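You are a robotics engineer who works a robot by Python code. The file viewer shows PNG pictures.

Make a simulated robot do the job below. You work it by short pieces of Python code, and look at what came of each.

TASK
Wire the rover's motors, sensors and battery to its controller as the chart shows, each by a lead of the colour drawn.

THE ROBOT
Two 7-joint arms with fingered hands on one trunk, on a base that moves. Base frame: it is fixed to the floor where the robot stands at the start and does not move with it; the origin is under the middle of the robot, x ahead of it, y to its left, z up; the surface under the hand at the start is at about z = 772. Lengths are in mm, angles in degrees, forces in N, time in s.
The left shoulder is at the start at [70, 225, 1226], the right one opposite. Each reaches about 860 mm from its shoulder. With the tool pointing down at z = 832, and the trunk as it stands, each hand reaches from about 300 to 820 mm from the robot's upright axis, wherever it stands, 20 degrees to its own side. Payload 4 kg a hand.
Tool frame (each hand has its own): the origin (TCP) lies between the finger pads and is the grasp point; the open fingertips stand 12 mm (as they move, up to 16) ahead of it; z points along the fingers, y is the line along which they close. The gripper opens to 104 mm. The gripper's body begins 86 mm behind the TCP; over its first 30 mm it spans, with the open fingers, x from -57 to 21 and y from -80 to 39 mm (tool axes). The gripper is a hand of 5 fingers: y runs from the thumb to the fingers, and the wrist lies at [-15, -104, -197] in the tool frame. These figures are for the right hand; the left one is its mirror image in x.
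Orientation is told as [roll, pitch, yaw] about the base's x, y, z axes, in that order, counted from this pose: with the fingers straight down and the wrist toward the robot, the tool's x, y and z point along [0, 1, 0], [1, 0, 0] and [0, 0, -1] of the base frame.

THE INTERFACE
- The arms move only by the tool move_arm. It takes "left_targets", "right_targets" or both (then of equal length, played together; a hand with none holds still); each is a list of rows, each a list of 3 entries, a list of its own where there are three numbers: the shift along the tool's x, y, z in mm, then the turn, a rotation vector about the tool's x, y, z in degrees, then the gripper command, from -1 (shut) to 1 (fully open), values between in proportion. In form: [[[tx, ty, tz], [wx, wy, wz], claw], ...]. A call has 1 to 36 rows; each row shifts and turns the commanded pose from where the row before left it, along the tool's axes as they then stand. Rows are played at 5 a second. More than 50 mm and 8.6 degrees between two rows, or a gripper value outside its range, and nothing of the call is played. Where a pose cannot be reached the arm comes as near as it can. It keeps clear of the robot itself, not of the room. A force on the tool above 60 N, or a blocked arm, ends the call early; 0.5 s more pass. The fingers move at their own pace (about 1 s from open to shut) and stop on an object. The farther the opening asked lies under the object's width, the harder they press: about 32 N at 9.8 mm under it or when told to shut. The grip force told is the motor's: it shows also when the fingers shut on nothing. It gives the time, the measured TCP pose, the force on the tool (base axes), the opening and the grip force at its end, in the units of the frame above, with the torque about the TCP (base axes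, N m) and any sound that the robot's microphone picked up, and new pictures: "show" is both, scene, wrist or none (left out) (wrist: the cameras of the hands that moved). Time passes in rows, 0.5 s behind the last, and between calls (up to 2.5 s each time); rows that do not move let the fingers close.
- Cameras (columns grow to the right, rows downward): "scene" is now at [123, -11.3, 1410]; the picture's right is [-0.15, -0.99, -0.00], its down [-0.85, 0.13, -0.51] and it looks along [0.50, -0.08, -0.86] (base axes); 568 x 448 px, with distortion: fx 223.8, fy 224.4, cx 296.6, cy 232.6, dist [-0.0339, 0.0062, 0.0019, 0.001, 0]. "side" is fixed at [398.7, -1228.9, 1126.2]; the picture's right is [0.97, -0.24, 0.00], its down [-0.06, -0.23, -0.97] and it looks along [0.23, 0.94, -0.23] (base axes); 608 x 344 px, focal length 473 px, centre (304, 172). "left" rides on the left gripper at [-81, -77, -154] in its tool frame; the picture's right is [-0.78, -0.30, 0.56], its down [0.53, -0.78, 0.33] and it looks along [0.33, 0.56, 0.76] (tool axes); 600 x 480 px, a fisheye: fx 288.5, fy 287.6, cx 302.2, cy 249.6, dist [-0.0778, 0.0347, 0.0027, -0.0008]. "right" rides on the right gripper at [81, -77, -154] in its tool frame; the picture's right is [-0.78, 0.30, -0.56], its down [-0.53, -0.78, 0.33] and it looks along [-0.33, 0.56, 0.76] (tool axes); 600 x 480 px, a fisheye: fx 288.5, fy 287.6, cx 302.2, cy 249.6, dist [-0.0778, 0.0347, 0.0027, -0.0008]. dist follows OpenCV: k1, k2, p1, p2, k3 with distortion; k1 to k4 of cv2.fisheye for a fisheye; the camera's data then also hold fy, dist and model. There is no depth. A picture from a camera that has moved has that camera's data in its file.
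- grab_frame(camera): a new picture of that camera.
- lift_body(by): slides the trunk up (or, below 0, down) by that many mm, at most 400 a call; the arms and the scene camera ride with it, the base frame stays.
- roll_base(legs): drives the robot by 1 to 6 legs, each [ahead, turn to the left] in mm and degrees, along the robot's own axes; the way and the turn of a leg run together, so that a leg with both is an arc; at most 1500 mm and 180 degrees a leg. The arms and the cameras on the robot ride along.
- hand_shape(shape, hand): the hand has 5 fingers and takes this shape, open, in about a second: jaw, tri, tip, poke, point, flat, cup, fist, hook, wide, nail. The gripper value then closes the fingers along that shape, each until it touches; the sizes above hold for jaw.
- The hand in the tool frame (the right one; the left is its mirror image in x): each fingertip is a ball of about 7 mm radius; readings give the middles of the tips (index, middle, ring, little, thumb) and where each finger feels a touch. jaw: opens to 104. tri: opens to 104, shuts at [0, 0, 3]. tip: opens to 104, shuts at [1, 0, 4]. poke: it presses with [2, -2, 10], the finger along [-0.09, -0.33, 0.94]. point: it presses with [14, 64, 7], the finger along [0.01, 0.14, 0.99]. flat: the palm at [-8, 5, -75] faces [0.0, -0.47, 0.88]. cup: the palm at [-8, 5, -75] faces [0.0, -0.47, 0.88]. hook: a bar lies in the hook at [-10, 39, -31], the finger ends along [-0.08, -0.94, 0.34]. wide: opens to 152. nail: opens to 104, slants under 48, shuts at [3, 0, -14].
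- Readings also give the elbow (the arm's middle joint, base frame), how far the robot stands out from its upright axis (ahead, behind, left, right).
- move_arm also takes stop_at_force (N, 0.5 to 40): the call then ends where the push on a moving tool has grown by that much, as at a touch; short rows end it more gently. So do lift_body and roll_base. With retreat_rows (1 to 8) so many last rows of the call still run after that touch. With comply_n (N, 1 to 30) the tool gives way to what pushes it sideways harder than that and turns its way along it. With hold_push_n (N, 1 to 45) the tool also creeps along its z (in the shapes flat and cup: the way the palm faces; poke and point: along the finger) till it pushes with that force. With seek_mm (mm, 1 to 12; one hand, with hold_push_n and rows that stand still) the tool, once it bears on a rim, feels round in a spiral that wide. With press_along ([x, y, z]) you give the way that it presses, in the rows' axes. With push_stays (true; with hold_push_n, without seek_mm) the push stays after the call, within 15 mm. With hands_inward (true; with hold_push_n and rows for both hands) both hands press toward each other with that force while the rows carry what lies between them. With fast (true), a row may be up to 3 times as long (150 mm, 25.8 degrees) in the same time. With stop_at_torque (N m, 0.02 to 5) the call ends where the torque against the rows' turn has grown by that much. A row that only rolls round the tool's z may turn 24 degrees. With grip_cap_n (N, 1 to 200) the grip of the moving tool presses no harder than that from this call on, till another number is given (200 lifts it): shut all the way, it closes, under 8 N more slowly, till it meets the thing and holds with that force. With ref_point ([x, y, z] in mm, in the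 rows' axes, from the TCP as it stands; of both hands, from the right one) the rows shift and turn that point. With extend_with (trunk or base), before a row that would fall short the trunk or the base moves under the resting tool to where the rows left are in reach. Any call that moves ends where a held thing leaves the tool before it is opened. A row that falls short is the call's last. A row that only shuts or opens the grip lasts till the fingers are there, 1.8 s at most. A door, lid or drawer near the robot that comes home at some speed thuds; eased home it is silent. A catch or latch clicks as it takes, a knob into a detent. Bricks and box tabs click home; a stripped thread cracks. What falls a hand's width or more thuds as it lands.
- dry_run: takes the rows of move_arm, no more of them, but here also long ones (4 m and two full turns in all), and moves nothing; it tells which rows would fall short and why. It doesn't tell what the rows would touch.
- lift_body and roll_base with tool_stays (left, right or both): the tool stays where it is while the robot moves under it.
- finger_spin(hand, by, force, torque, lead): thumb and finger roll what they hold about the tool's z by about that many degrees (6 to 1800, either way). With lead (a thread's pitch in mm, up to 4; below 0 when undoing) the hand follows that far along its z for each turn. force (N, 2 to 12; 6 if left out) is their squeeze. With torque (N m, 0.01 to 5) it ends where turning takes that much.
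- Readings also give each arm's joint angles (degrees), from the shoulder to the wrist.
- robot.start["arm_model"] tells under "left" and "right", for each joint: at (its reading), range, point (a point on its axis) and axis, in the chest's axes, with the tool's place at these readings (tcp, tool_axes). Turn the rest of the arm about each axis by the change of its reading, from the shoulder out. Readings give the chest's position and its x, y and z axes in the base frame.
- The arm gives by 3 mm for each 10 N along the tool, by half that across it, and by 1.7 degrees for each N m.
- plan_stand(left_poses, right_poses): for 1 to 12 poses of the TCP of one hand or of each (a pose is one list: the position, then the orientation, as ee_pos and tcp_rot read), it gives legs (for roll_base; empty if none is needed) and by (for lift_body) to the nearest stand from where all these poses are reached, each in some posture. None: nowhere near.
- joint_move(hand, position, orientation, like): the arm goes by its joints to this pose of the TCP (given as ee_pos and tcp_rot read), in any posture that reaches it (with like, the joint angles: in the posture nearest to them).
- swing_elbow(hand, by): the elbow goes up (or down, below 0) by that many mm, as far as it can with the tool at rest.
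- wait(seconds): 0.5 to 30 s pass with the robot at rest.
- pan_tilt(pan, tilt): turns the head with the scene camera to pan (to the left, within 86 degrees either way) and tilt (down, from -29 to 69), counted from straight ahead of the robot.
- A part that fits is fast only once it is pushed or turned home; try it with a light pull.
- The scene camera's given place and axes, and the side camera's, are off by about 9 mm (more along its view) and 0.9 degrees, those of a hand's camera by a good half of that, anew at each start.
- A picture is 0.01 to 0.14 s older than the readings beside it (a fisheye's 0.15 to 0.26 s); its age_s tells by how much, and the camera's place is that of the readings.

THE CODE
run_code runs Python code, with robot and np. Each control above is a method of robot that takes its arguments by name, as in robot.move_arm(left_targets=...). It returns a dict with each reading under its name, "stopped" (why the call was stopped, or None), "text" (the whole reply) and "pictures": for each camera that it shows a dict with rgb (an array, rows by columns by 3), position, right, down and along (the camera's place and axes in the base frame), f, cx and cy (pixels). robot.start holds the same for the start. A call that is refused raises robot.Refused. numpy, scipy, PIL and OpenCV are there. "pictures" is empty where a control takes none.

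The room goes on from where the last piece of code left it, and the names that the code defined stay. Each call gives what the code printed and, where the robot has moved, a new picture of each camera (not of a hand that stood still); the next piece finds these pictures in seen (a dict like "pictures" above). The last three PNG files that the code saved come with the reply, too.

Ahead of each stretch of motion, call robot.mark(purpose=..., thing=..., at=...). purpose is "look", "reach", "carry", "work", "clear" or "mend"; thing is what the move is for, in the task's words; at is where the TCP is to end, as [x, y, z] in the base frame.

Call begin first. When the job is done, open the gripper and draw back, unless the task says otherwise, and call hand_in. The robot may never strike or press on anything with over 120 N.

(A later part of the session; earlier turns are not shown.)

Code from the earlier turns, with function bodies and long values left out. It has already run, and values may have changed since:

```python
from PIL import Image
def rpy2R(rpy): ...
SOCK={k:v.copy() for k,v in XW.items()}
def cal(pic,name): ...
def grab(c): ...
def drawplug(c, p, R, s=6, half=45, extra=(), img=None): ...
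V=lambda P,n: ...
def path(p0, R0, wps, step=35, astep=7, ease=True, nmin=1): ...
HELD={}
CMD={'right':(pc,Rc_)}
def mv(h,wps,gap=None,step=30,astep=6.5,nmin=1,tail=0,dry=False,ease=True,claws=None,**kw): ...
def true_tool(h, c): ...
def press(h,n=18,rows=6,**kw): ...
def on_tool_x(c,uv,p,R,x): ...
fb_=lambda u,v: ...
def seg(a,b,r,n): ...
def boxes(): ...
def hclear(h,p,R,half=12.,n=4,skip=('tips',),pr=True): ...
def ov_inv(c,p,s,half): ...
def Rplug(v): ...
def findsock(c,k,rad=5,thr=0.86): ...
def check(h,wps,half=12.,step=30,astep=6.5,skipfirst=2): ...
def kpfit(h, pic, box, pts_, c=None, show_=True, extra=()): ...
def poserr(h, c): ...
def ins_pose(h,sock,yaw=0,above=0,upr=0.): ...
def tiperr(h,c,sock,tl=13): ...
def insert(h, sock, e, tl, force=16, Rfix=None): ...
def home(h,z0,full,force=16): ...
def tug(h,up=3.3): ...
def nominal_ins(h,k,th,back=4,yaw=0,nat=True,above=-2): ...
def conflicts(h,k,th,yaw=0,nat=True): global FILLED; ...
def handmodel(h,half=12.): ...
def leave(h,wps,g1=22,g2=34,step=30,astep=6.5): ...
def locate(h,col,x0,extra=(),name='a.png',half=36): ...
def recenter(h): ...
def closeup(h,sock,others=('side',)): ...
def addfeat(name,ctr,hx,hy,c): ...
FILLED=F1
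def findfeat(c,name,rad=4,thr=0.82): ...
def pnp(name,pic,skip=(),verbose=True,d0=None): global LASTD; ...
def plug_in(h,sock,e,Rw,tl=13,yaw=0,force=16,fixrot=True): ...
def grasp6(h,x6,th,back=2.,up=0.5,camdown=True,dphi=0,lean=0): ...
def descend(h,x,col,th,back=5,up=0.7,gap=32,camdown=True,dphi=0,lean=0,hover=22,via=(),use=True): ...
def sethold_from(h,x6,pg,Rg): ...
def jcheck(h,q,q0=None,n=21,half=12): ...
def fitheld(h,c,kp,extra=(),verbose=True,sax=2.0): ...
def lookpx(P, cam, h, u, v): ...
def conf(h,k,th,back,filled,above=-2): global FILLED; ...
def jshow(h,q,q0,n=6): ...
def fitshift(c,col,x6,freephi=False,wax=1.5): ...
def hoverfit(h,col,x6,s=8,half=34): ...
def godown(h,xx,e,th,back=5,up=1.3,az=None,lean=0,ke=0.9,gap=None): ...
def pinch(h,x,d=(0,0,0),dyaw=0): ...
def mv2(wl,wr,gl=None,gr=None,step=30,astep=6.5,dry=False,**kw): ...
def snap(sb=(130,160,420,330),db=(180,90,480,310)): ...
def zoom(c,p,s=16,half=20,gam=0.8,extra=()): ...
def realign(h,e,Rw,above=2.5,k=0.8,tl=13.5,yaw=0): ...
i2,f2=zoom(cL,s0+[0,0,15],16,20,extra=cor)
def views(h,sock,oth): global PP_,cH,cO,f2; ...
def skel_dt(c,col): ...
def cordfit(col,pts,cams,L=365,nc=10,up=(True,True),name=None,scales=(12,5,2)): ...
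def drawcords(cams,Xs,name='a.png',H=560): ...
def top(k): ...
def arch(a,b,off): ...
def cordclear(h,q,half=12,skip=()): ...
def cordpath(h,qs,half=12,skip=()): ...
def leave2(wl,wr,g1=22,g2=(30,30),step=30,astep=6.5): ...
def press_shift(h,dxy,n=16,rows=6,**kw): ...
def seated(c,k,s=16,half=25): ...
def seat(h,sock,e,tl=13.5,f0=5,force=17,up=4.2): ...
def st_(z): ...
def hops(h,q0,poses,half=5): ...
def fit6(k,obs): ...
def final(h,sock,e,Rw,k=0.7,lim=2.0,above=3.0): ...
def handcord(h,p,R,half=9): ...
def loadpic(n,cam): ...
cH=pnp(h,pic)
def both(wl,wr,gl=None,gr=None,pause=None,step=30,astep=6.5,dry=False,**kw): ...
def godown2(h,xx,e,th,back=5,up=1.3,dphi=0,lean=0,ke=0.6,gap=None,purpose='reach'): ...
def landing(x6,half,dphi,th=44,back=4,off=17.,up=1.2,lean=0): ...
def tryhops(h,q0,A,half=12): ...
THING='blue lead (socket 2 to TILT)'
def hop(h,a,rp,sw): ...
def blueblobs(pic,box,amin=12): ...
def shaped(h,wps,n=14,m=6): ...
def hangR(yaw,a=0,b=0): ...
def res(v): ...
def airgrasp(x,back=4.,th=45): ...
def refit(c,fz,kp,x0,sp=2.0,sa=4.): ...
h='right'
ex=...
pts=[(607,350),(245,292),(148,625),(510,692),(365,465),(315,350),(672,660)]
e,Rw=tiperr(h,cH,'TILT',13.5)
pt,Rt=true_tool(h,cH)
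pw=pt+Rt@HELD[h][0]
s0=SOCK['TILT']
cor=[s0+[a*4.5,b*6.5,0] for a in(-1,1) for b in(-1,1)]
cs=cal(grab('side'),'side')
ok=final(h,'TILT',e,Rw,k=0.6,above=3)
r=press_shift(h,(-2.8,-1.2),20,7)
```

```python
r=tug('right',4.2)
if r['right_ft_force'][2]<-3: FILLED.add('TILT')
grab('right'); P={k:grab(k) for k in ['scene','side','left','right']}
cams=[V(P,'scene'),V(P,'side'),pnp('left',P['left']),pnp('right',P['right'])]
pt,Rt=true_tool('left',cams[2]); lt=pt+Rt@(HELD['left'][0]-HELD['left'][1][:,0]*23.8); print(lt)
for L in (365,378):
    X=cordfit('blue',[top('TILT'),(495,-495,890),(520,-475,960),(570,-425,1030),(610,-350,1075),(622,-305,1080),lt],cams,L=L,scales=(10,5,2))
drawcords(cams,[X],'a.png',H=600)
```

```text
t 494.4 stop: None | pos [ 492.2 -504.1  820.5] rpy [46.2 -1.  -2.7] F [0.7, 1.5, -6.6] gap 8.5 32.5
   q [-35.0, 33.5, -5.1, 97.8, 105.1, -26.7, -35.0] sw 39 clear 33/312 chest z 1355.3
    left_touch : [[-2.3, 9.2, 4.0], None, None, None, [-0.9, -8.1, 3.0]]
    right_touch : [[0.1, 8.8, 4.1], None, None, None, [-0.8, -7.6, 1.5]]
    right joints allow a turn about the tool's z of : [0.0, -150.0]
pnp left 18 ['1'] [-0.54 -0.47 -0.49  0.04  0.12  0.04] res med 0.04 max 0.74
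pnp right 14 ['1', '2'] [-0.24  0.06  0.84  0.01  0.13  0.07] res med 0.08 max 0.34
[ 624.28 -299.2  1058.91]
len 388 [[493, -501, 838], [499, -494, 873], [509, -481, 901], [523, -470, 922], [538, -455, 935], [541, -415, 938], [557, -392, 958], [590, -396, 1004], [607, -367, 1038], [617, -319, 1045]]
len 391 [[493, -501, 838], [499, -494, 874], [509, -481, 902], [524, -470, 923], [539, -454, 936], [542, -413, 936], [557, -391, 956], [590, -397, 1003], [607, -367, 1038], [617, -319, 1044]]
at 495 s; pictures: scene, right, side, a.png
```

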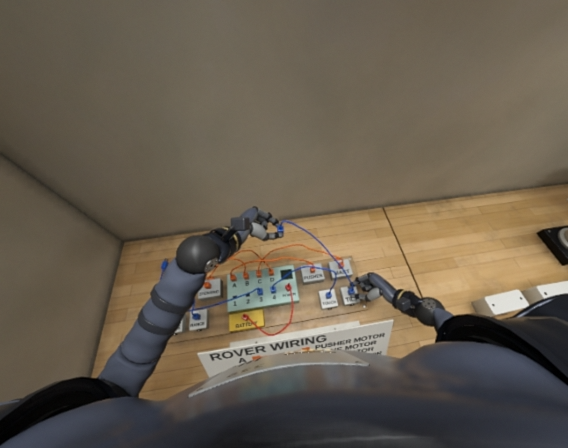

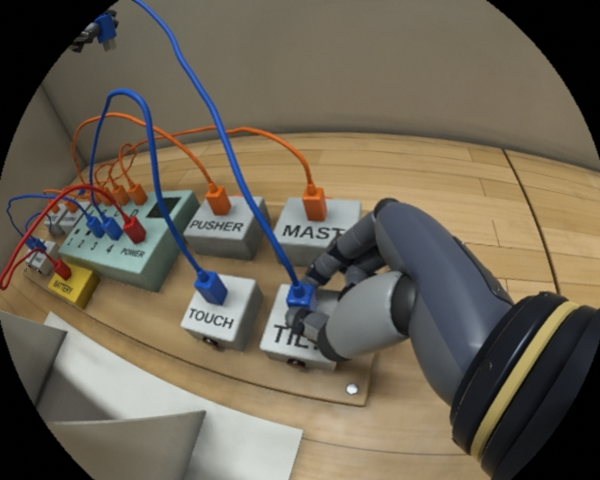

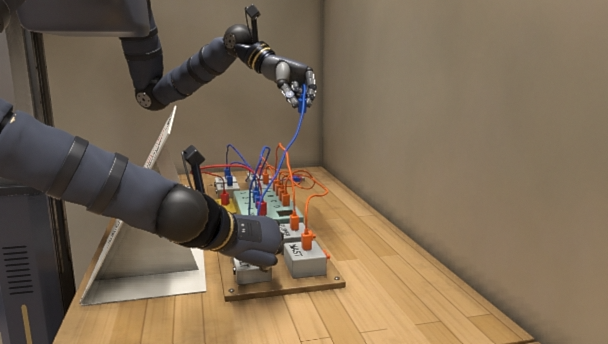

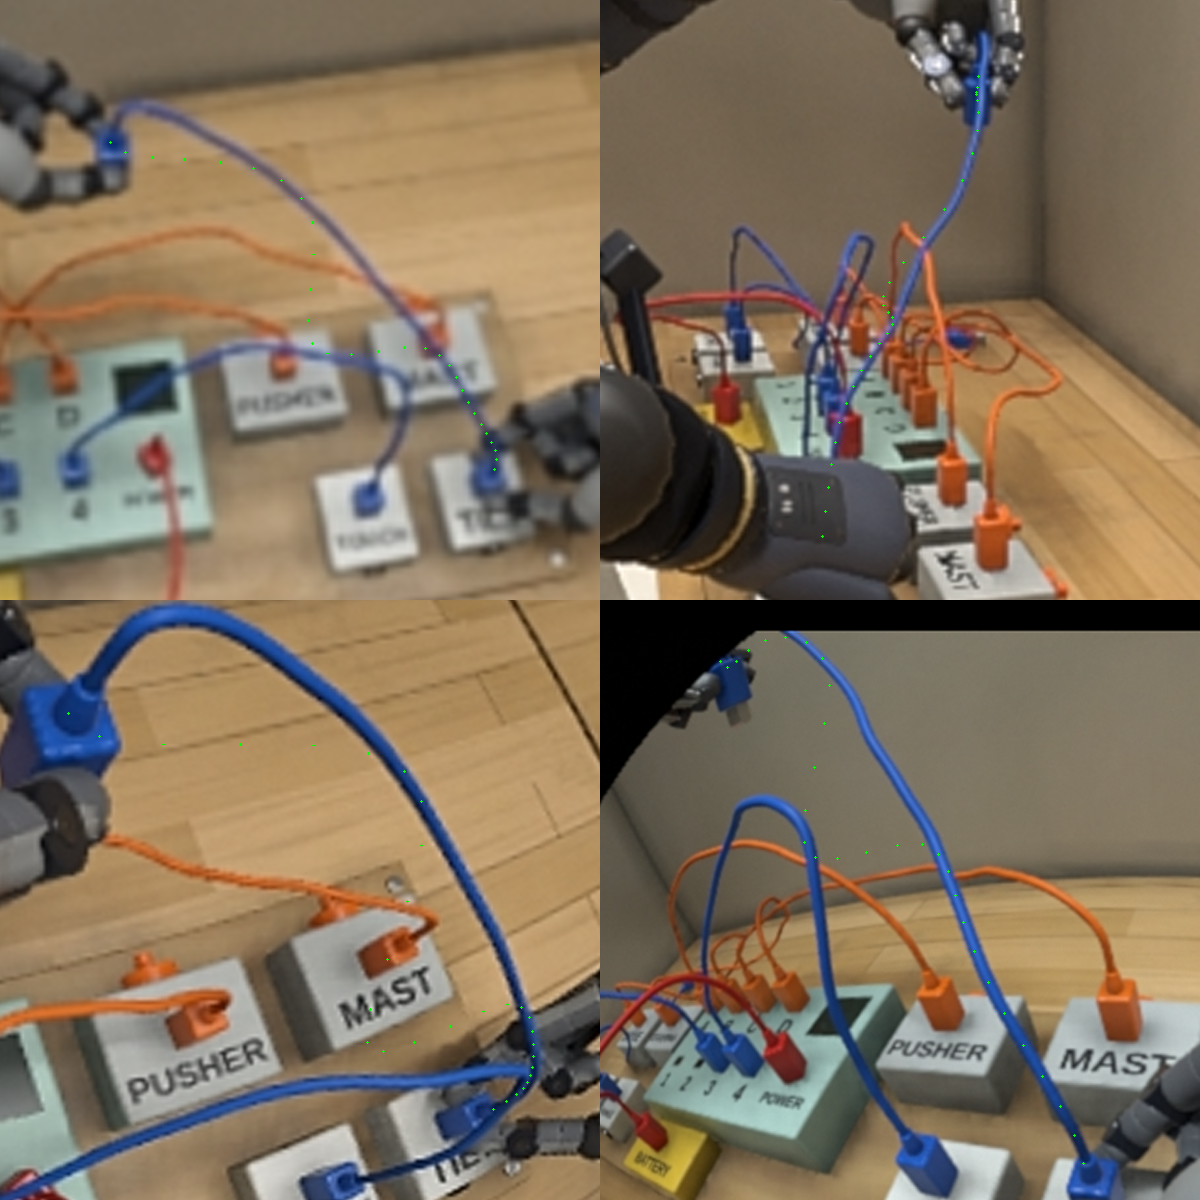

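```python
pR,RR_=CMD['right']; pL,RL_=CMD['left']
wr=[(pR+[0,-22,22],RR_),(pR+[8,-55,75],RR_),(np.array([590,-555,960.]),rpy2R((38,0,2))),(np.array([670,-490,995.]),rpy2R((30,0,4)))]
o=check('right',wr,half=20); cordpath('right',[x[0] for x in o],20); print([(int(x[2]),int(x[3][0])) for x in o])
pl_,Rl_=ins_pose('left','2',0,23); print(pl_)
wl=[(np.array([628,-262,1010.]),Rl_),(np.array([606,-228,990.]),Rl_),(np.array([568,-207,968.]),Rl_),(np.array([549,-184,912.]),Rl_),(pl_+[3,-2,12],Rl_),(pl_,Rl_)]
o=check('left',wl,half=12,step=22)
for (q,ok,sw,cl),pp in zip(o,path(pL,RL_,wl,22,6.5)[0]): print(pp.round(),q.round(),round(sw),np.round(cl),int(np.linalg.norm(pp+[0,-4,17]-top('TILT'))),handcord('left',pp,Rl_,12))
```

```text
n 12 ok True end [  7.  54. -24. 115.  55. -47.  38.] sw 53 clear min [ 39. 128.] end [175. 128.] maxstep 12.0 min|j6| 18.0
every row is in reach
hand min (('thumb', 'TILTrelief'), np.float64(58.12254781403483)) row 2 of 12
other arm 224
  cords: C 65(index@0), 4 81(tips@0), A 134(tips@0), POW 207(tips@0)
[(40, 38), (42, 53), (45, 73), (49, 90), (57, 107), (63, 128), (67, 151), (66, 172), (62, 189), (57, 187), (53, 179), (52, 174)]
[ 537.23 -164.9   856.5 ]
n 14 ok True end [-18.  44. -34. 108.  32. -10.  50.] sw 56 clear min [ 48. 101.] end [ 48. 101.] maxstep 5.0 min|j6| 10.0
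every row is in reach
hand min (('middle', 'Arelief'), np.float64(25.17857412595047)) row 13 of 14
other arm 329
[ 626. -288. 1034.] [  3.  23. -33. 126.  22. -58.  61.] 39 [ 54. 175.] 326 
[ 628. -273. 1019.] [  1.  26. -32. 125.  24. -53.  59.] 40 [ 59. 173.] 327 
[ 627. -257. 1007.] [ -1.  28. -31. 124.  26. -48.  58.] 41 [ 66. 174.] 331 
[ 618. -241.  998.] [ -3.  32. -30. 124.  27. -45.  57.] 42 [ 72. 158.] 335 
[ 606. -228.  990.] [ -7.  34. -28. 125.  28. -42.  57.] 43 [ 74. 144.] 337 
[ 590. -218.  982.] [-11.  36. -27. 126.  28. -39.  57.] 44 [ 71. 134.] 335 
[ 573. -210.  973.] [-15.  38. -27. 127.  27. -36.  56.] 45 [ 65. 126.] 334 
[ 562. -202.  958.] [-17.  39. -26. 125.  27. -32.  55.] 47 [ 58. 118.] 332 A 11(tips,22)
[ 556. -194.  940.] [-19.  40. -27. 123.  28. -28.  54.] 48 [ 52. 114.] 331 
[ 551. -188.  921.] [-20.  41. -28. 120.  28. -23.  53.] 49 [ 49. 110.] 330 
[ 547. -180.  903.] [-20.  42. -29. 117.  29. -19.  52.] 51 [ 50. 107.] 331 L2 9(thumb,12)
[ 543. -172.  884.] [-19.  43. -31. 113.  30. -15.  51.] 53 [ 57. 103.] 335 L2 -1(thumb,18)
[ 539. -166.  865.] [-19.  44. -33. 109.  31. -11.  50.] 55 [ 52. 101.] 337 L2 -10(palm,33)
[ 537. -165.  857.] [-18.  44. -34. 108.  32. -10.  50.] 56 [ 48. 101.] 337 L2 -14(palm,31)
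at 495 s; pictures: scene, side
```

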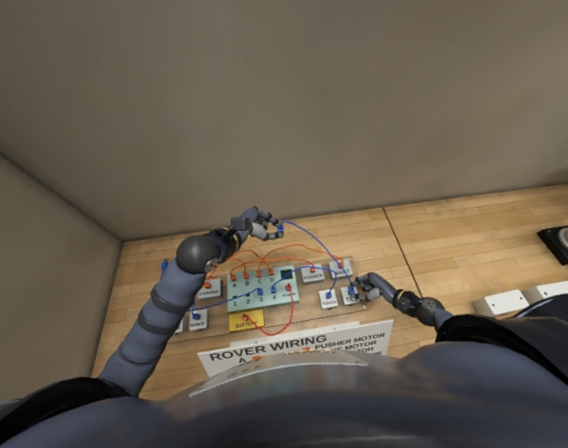

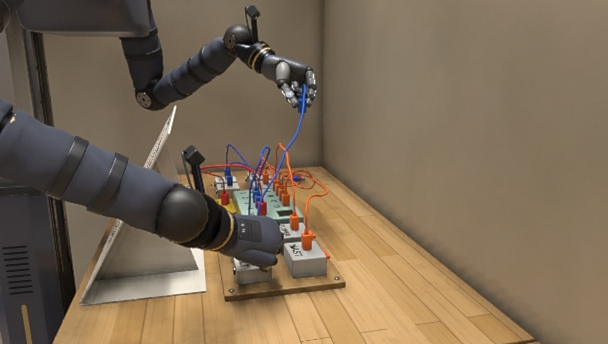

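```python
robot.mark(purpose='carry',thing=THING,at=[float(x) for x in pl_])
r=both(wl[:3],wr,gr=23,pause='right')
P=snap((200,200,420,340),(200,70,380,270))
```

```text
t 498.4 stop: None | pos [ 568.3 -208.3  969.8] rpy [-46.   -1.6   0.5] F [-0.4, 0.2, 0.2] gap 10.7 11.8
   q [-16.2, 37.8, -26.0, 127.2, 26.1, -35.6, 56.2] sw 45 clear 61/126 chest z 1355.6
    left_touch : [[-2.0, 7.9, 4.4], None, None, None, [-1.3, -8.1, 3.3]]
    left joints allow a turn about the tool's z of : [310.0, -80.0]
    right joints allow a turn about the tool's z of : [140.0, -190.0]
t 498.4 stop: None | pos [ 673.5 -486.7  993.8] rpy [30.2  0.6  4. ] F [0.0, -0.5, 0.4] gap 23.8 0.0
   q [6.7, 51.0, -22.9, 113.9, 55.1, -48.9, 36.4] sw 50 clear 168/124 chest z 1355.6
    left_touch : [[-2.0, 7.9, 4.4], None, None, None, [-1.3, -8.1, 3.3]]
    left joints allow a turn about the tool's z of : [310.0, -80.0]
    right joints allow a turn about the tool's z of : [140.0, -190.0]
at 498 s; pictures: scene, right, left, side, a.png, b.png, c.png
```

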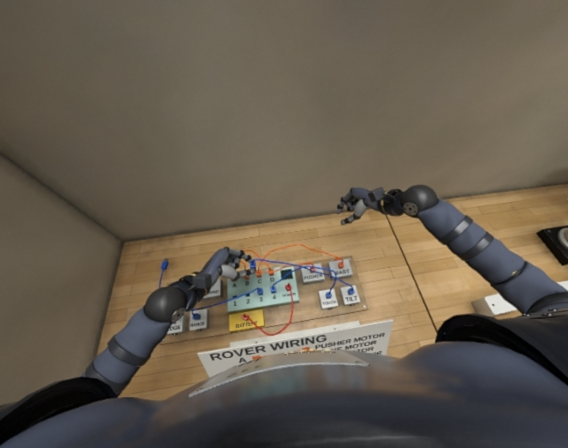

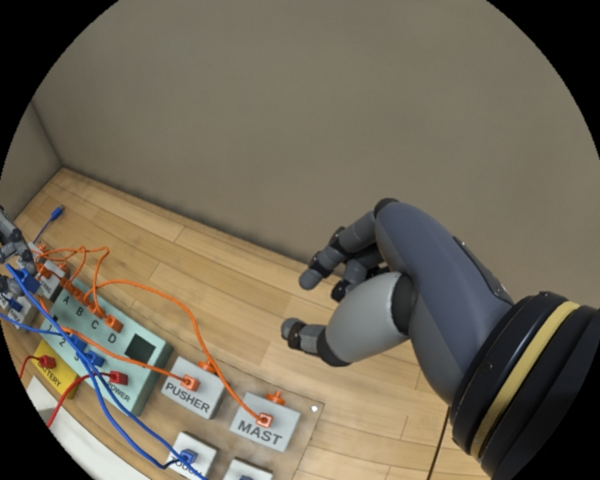

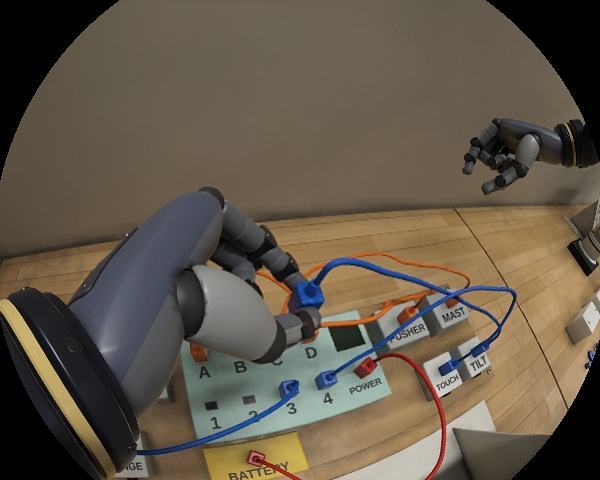

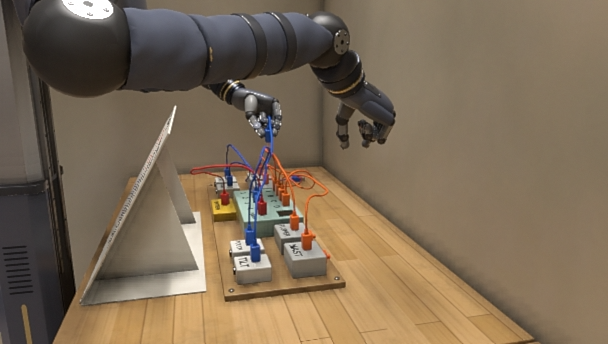

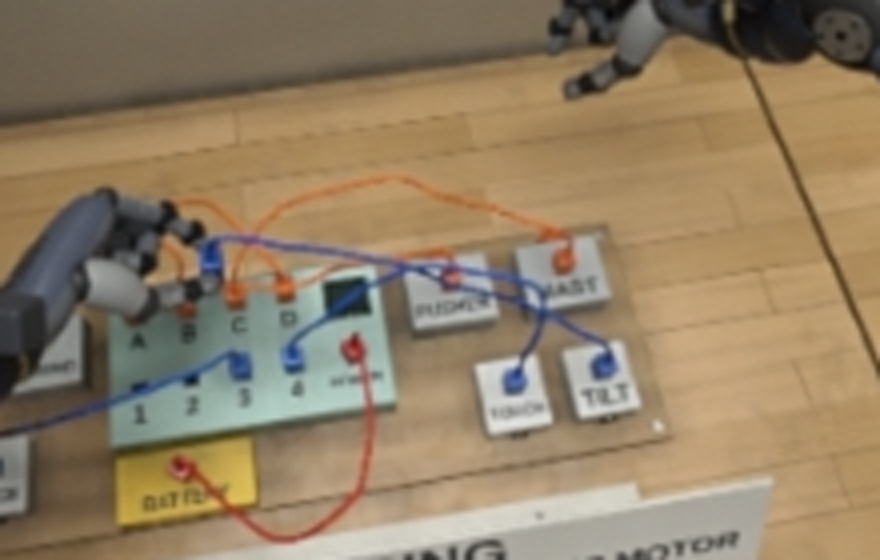

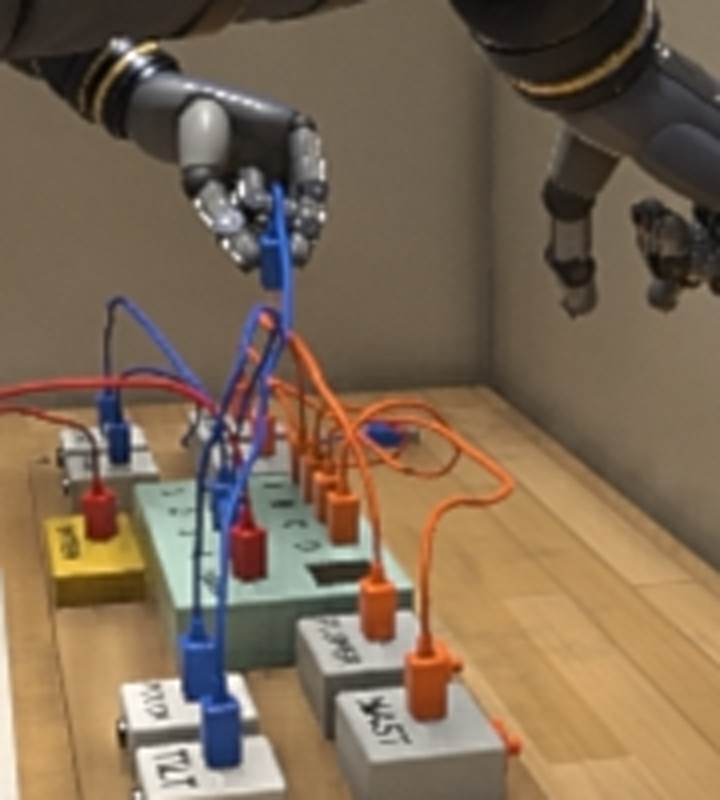

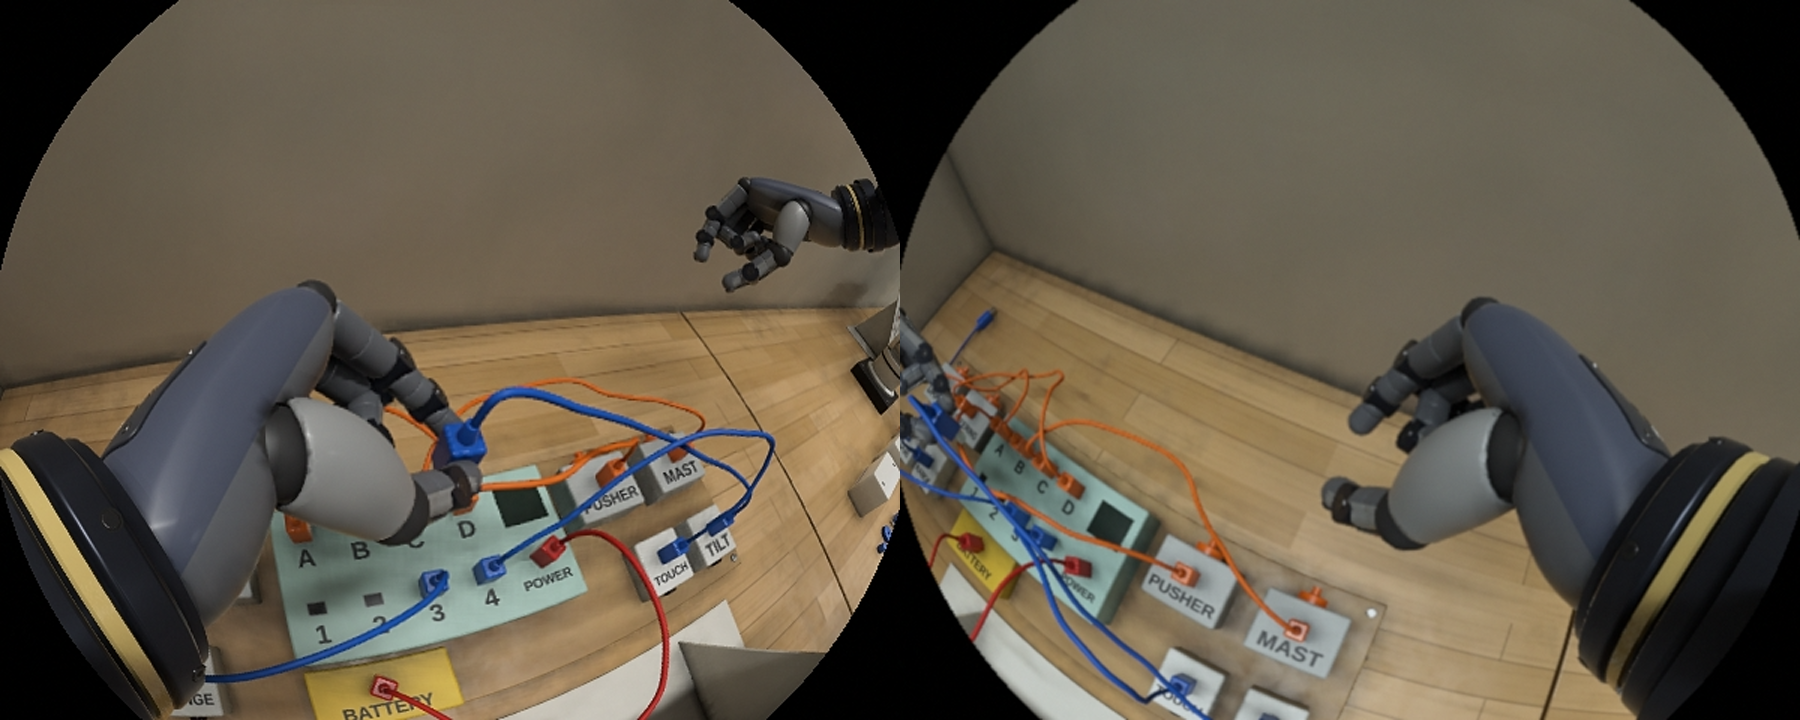

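```python
cams=[V(P,'scene'),V(P,'side'),pnp('left',P['left']),pnp('right',P['right'])]
pt,Rt=true_tool('left',cams[2]); pw=pt+Rt@HELD['left'][0]; Rw=Rt@HELD['left'][1]; print(pw)
ims=[drawplug(cams[0],pw,Rw,12,29)[0],drawplug(cams[1],pw-[0,0,15],Rw,12,29)[0],drawplug(cams[2],pw,Rw,6,58)[0],drawplug(cams[3],pw-[0,0,15],Rw,6,58)[0]]
Image.fromarray(np.vstack([np.hstack(ims[:2]),np.hstack(ims[2:])])).save('a.png')
XA=cordfit('orange',[top('A'),(594,-140,885),(578,-180,925),(560,-225,945),(562,-280,942),(575,-335,920),(585,-380,885),top('PUSH')],cams,scales=(8,4,2))
drawcords(cams,[XA],'b.png',H=600)
```

```text
pnp left 18 ['1', '2'] [-0.38 -0.68  0.4  -0.01  0.04 -0.04] res med 0.03 max 0.58
pnp right 15 ['1'] [ 0.52  0.52  1.71  0.04 -0.   -0.3 ] res med 0.07 max 0.33
[ 568.23 -211.56  962.71]
len 372 [[596, -126, 850], [593, -146, 878], [597, -188, 884], [598, -225, 880], [585, -252, 881], [566, -262, 908], [558, -276, 931], [567, -310, 926], [575, -348, 908], [583, -379, 880]]
at 498 s; pictures: a.png, b.png
```

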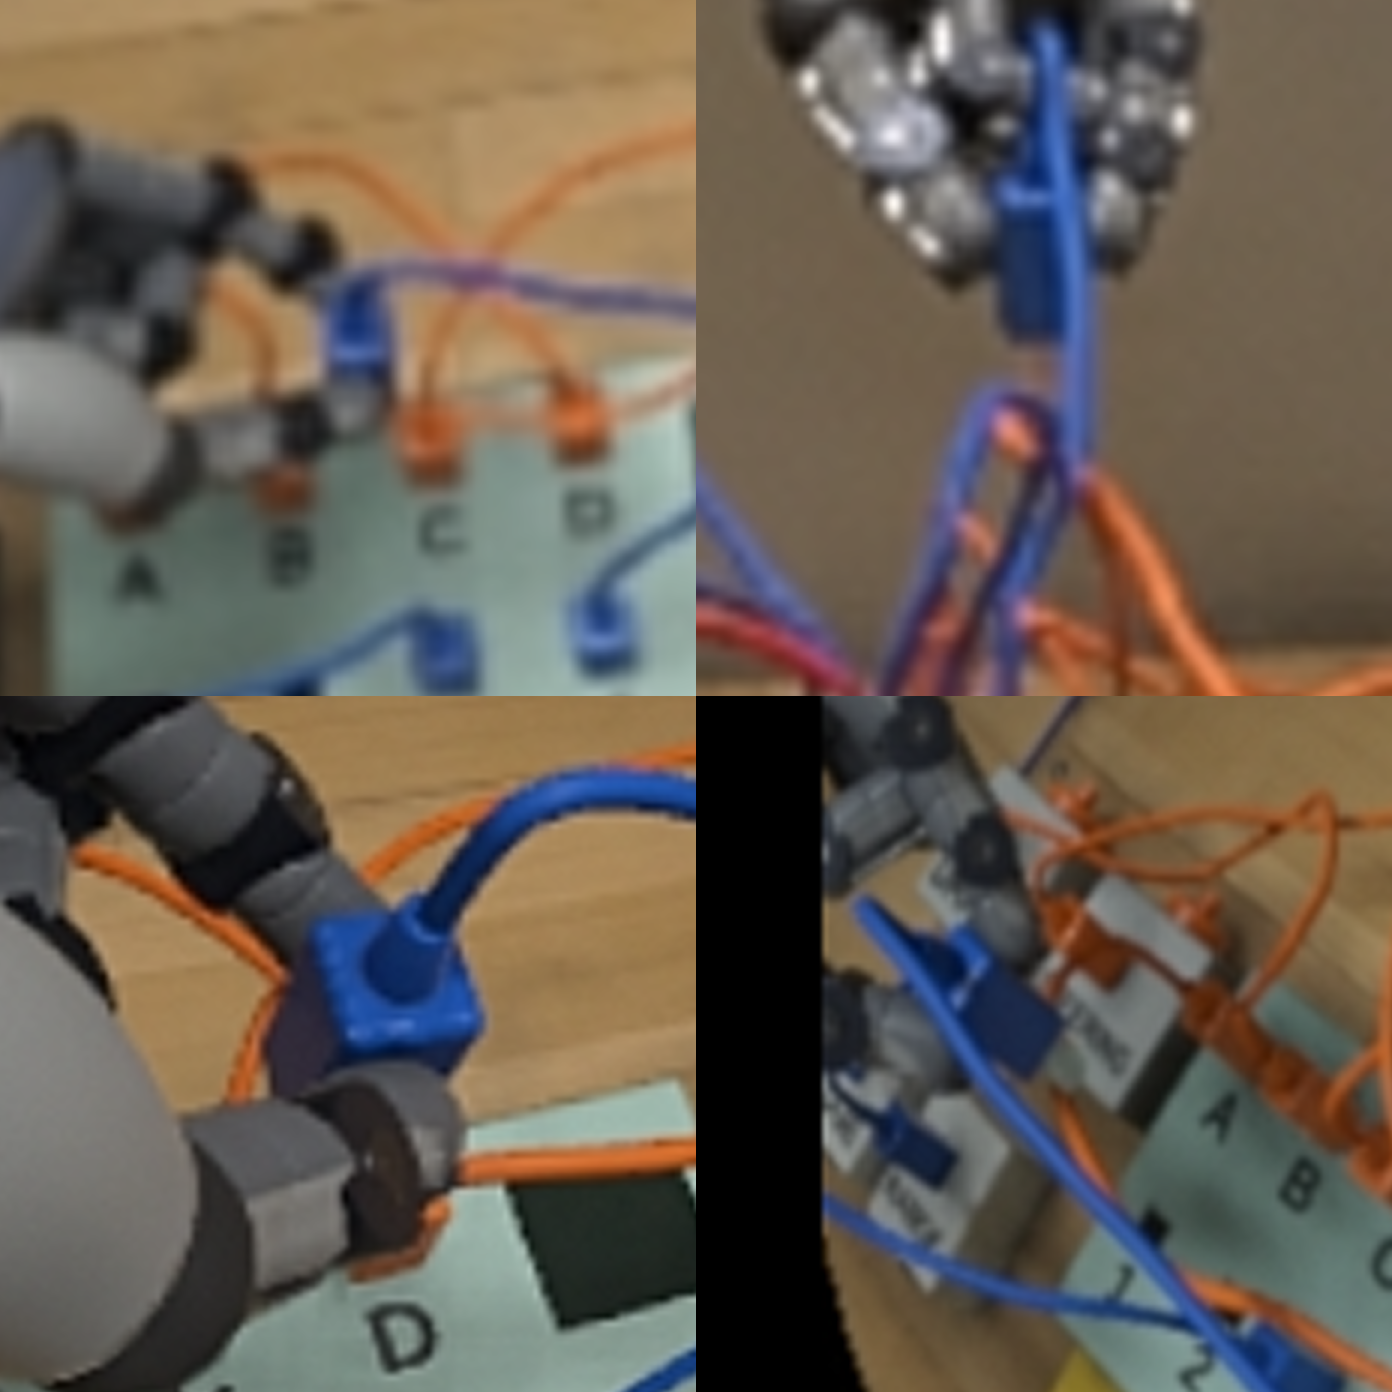

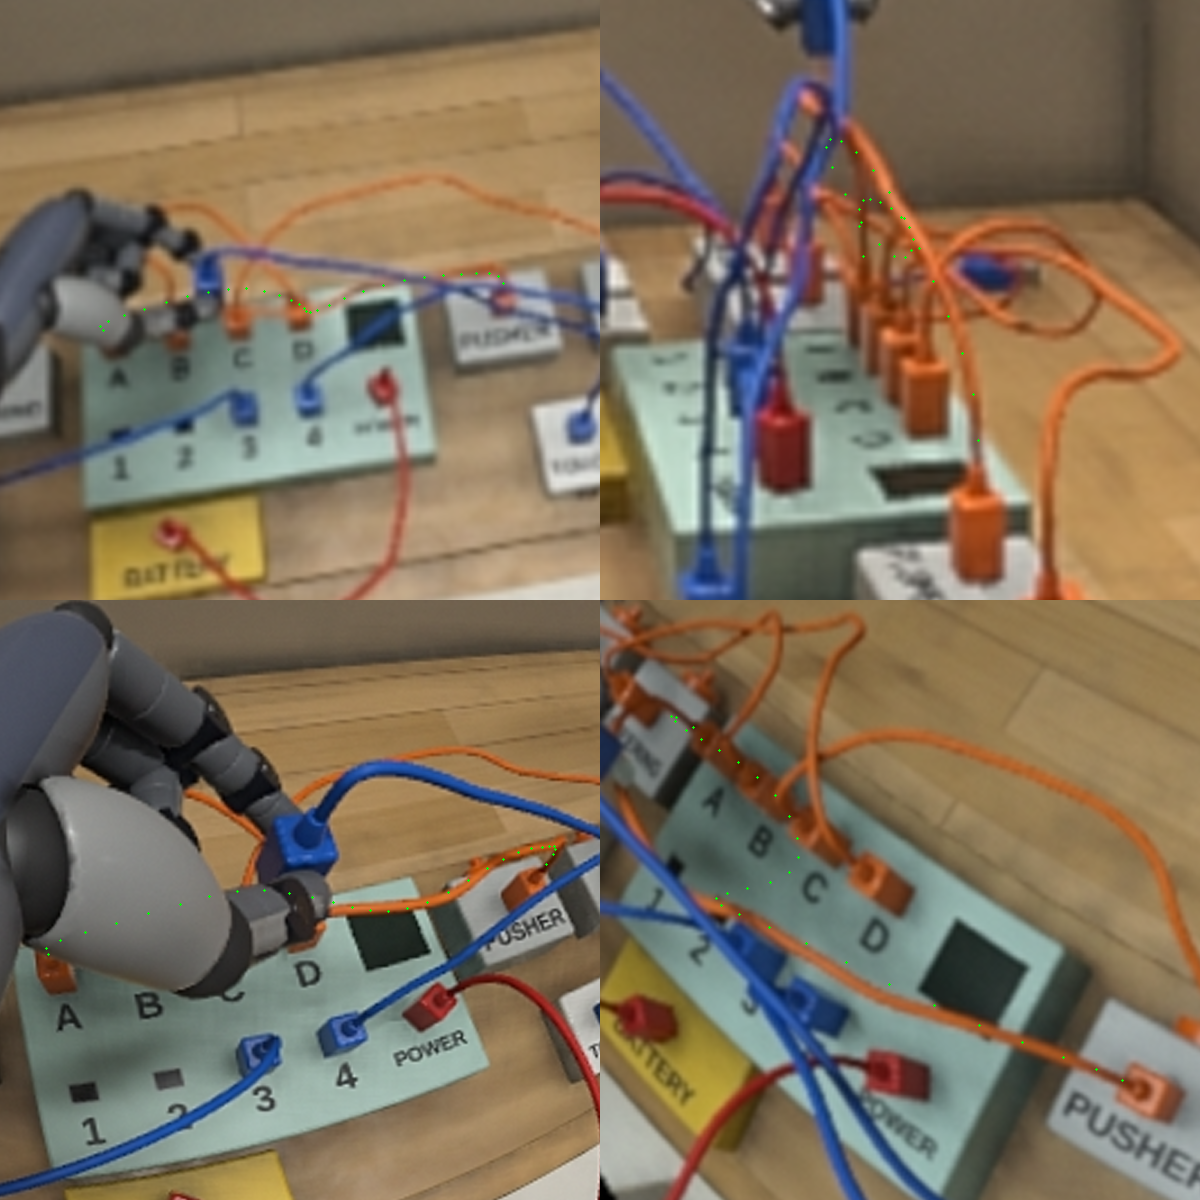

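```python
h='left'; p,R=CMD[h]; tgt=np.array([562,-219,991.])
robot.mark(purpose='mend',thing=THING,at=[float(x) for x in tgt])
r=mv(h,[(p+[1,-7,14],R),(tgt,R)],step=10)
P=snap((200,200,420,340),(200,70,380,270))
```

```text
t 499.8 stop: None | pos [ 563.4 -219.5  989.1] rpy [-46.   -1.5   0.7] F [-0.3, 0.7, 0.3] gap 10.7 12.1
   q [-16.0, 35.8, -25.8, 131.3, 23.8, -40.8, 57.6] sw 43 clear 64/135 chest z 1355.6
    left_touch : [[-2.8, 7.7, 3.6], None, None, None, [-1.1, -7.7, 3.6]]
    left joints allow a turn about the tool's z of : [310.0, -80.0]
at 500 s; pictures: scene, left, side, a.png, b.png, c.png
```

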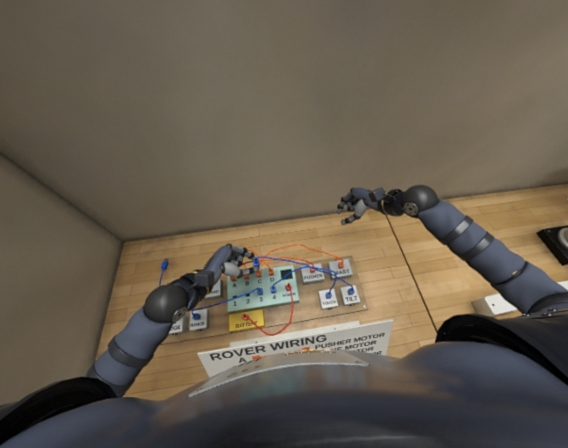

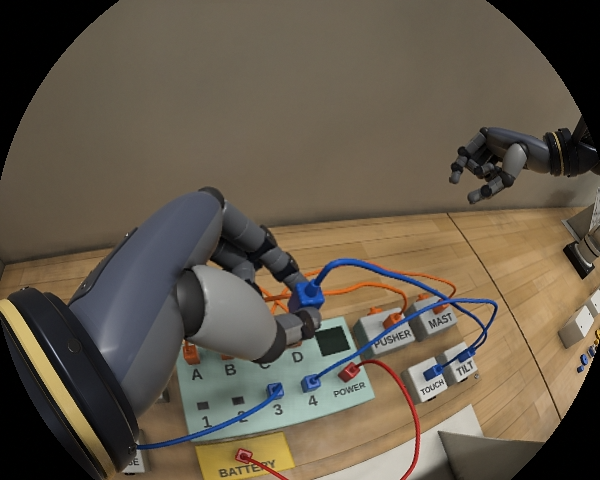

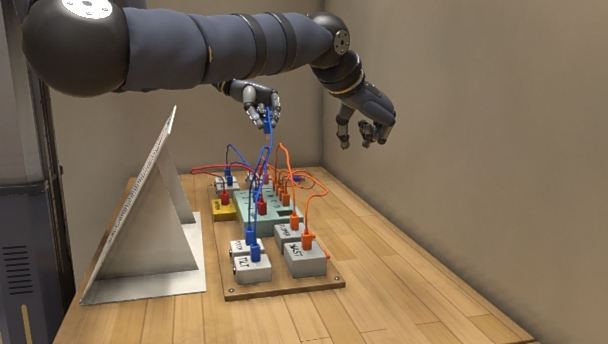

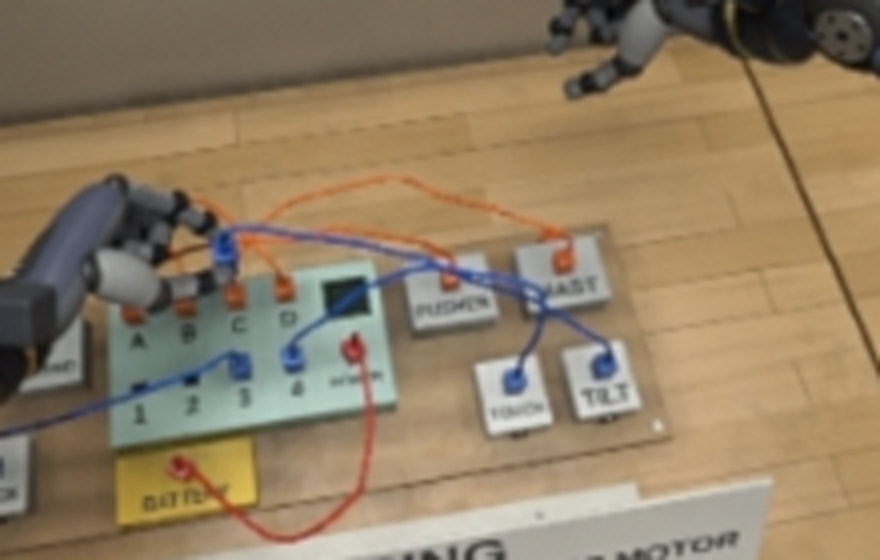

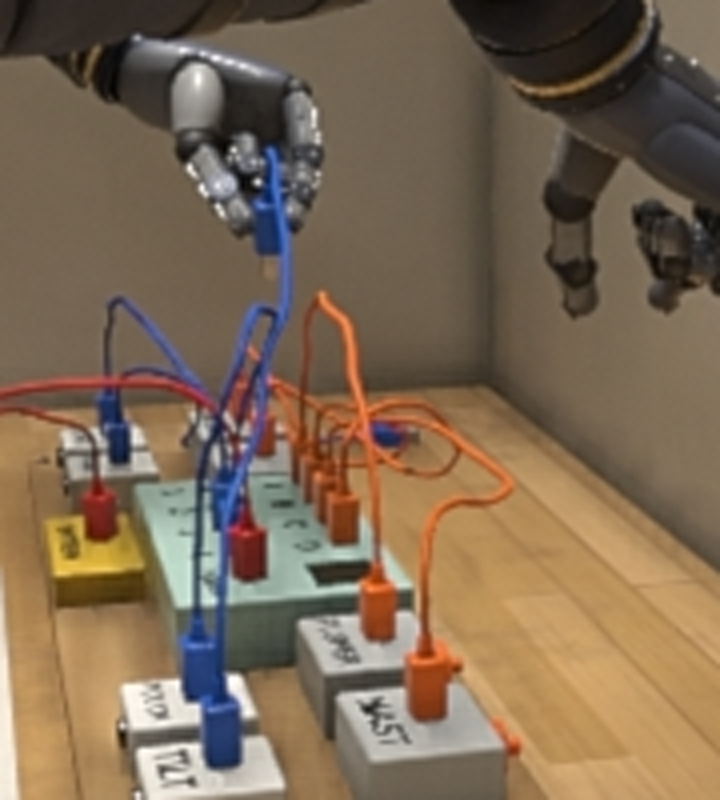

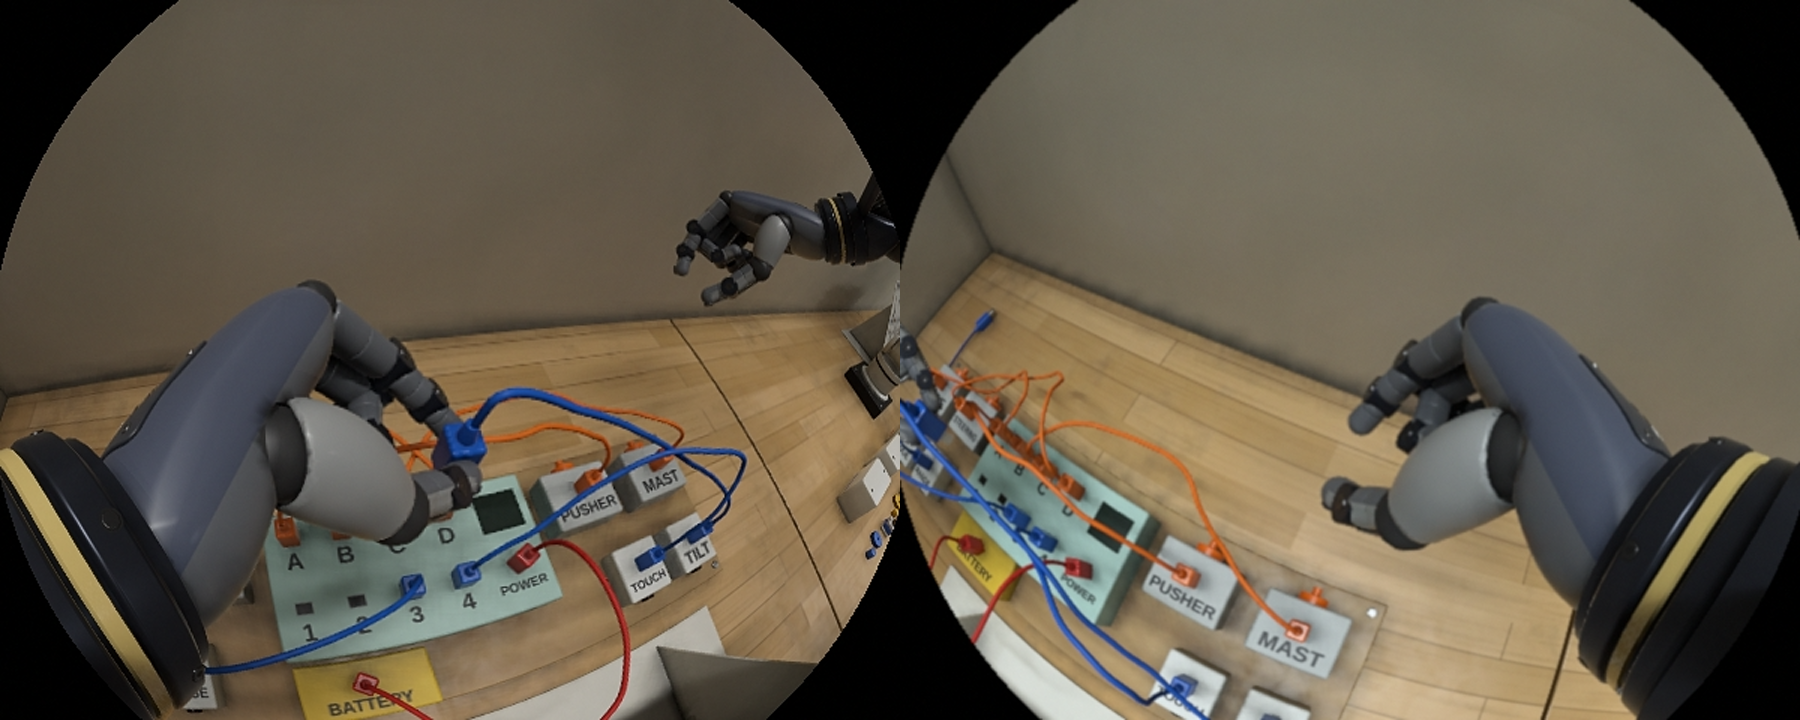

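```python
robot.mark(purpose='carry',thing=THING,at=[float(x) for x in pl_])
w=[(np.array([555,-199,950.]),Rl_),(np.array([549,-183,908.]),Rl_),(pl_+[4,-2,14],Rl_),(pl_+[1.5,0,0],Rl_)]
r=mv(h,w,step=22)
grab(h); views('left','2','right')
```

```text
t 501.8 stop: None | pos [ 539.8 -165.1  857.3] rpy [-46.1  -1.6   0.6] F [0.0, 0.1, -0.7] gap 10.9 11.6
   q [-18.7, 43.2, -33.4, 108.2, 31.4, -10.4, 49.6] sw 55 clear 50/103 chest z 1355.6
    left_touch : [[-1.2, 7.3, 4.3], None, None, None, [0.3, -7.3, 2.4]]
    left joints allow a turn about the tool's z of : [290.0, -160.0]
pnp left 10 [] [-0.19 -1.37 -0.51 -0.21  0.21  0.02] res med 0.11 max 0.45
pnp right 13 ['2'] [-1.21 -0.05  1.74  0.11  0.06  0.05] res med 0.08 max 0.26
[-1.0, 12.4, 3.9] [-0.1, -13.6, 3.1]
at 502 s; pictures: scene, left, side, a.png
```

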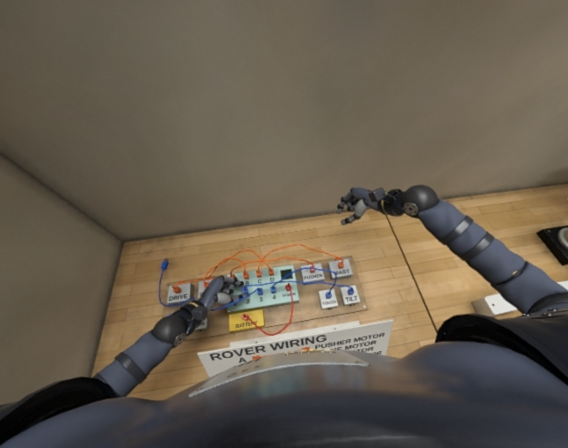

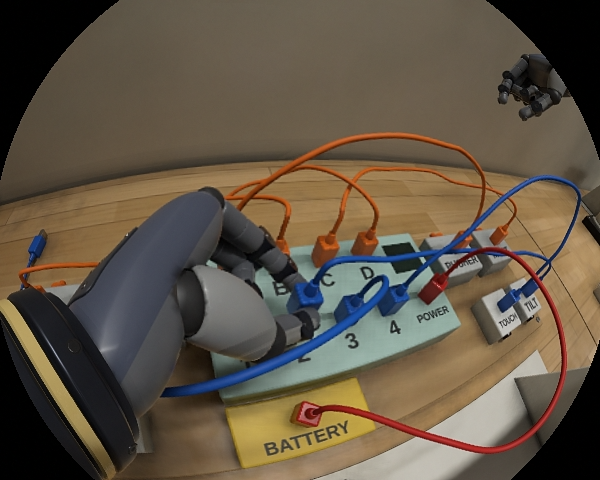

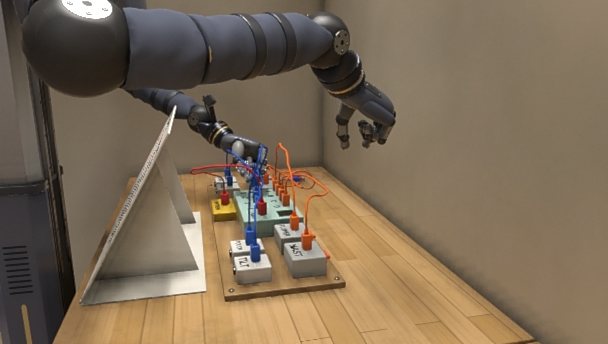

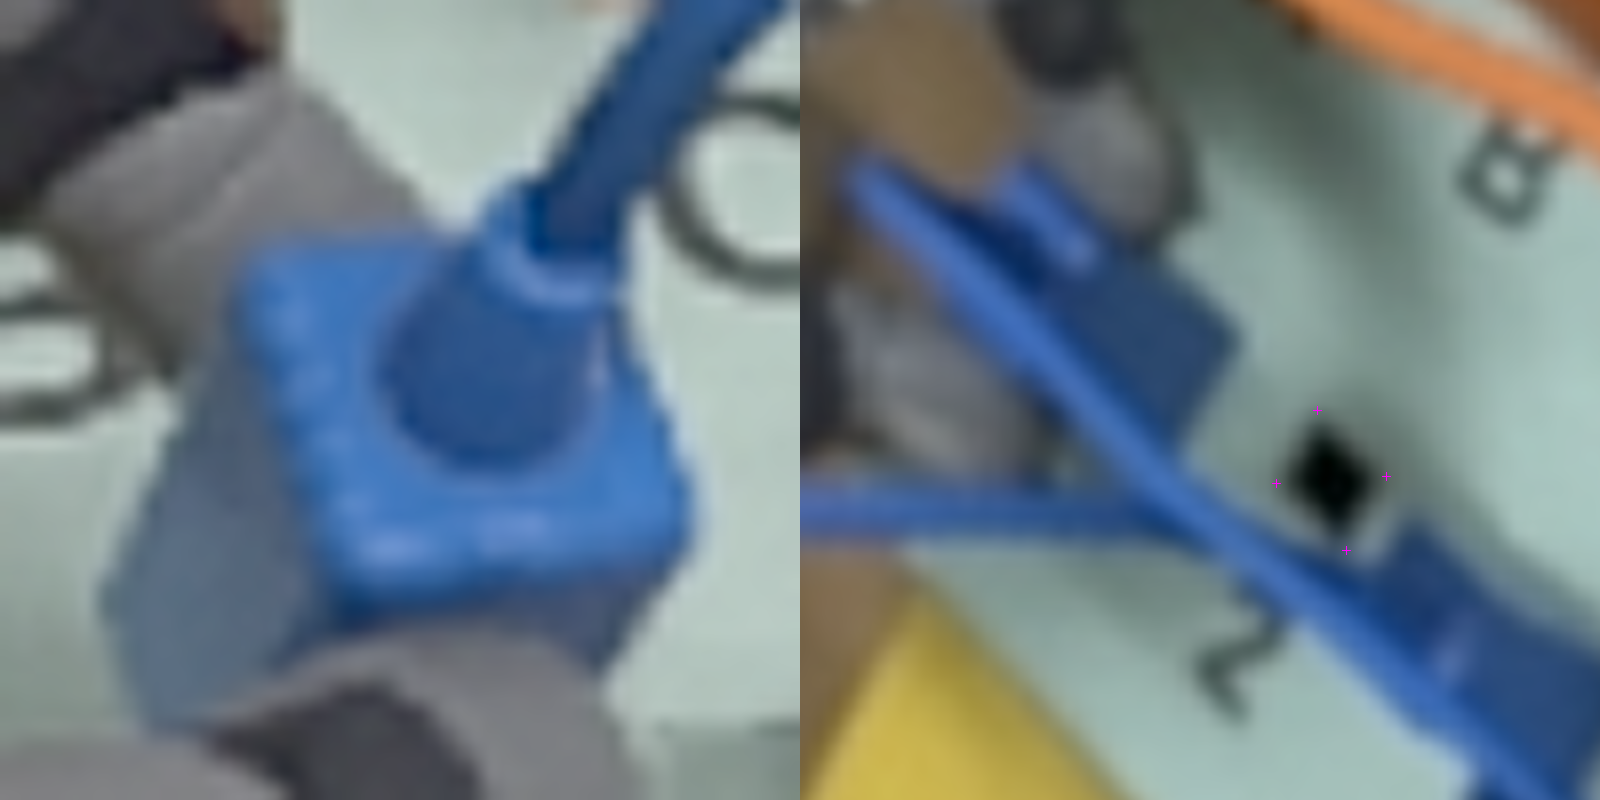

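```python
ex=[(cO,f2(445,340),(13.5,7.5,7.3),.5),(cO,f2(305,243),(-13.5,7.5,7.3),.7),(cO,f2(230,153),(-13.5,7.5,-7.3),.7)]
pts=[(230,255),(610,200),(708,540),(335,618),(492,385),(560,235),(95,590)]
for _ in range(2): kpfit(h,PP_[h],(280,268),pts,c=cH,extra=ex,show_=False)
e,Rw=tiperr(h,cH,'2',13.5)
pt,Rt=true_tool(h,cH); pw=pt+Rt@HELD[h][0]; s0=SOCK['2']; cor=[s0+[a*4.5,b*6.5,0] for a in(-1,1) for b in(-1,1)]
Image.fromarray(np.hstack([drawplug(cH,pw,Rw,16,25)[1],drawplug(cO,pw,Rw,16,25,extra=cor)[1]])).save('k.png')
```

```text
held change [-2.42 -0.78  0.03  1.31  5.27  0.03] res [ 1.7 -0.8 -1.4  1.  -0.  -0.6  1.9 -3.9 -1.7  0.6 -0.6  1.  -0.  -0.1  1.2  0.2 -0.4  0.2 -1.1  0.5]
held [ 1.11 -1.76  5.64] [ 0.78 -0.03  0.62] [0.   1.   0.04]
held change [-0.27 -0.18 -0.13  0.19  0.04 -0.09] res [ 1.7 -0.9 -1.3  1.   0.  -0.6  1.9 -4.  -1.6  0.6 -0.5  0.9 -0.  -0.   0.8  0.3 -0.7  0.2 -1.3  0.4]
held [ 0.98 -1.93  5.37] [ 0.78 -0.03  0.62] [0.   1.   0.04]
tip-socket [ 1.5   2.14 14.15] axis [-0.   0.1 -1. ] yaw -1.3
at 502 s; pictures: k.png
```

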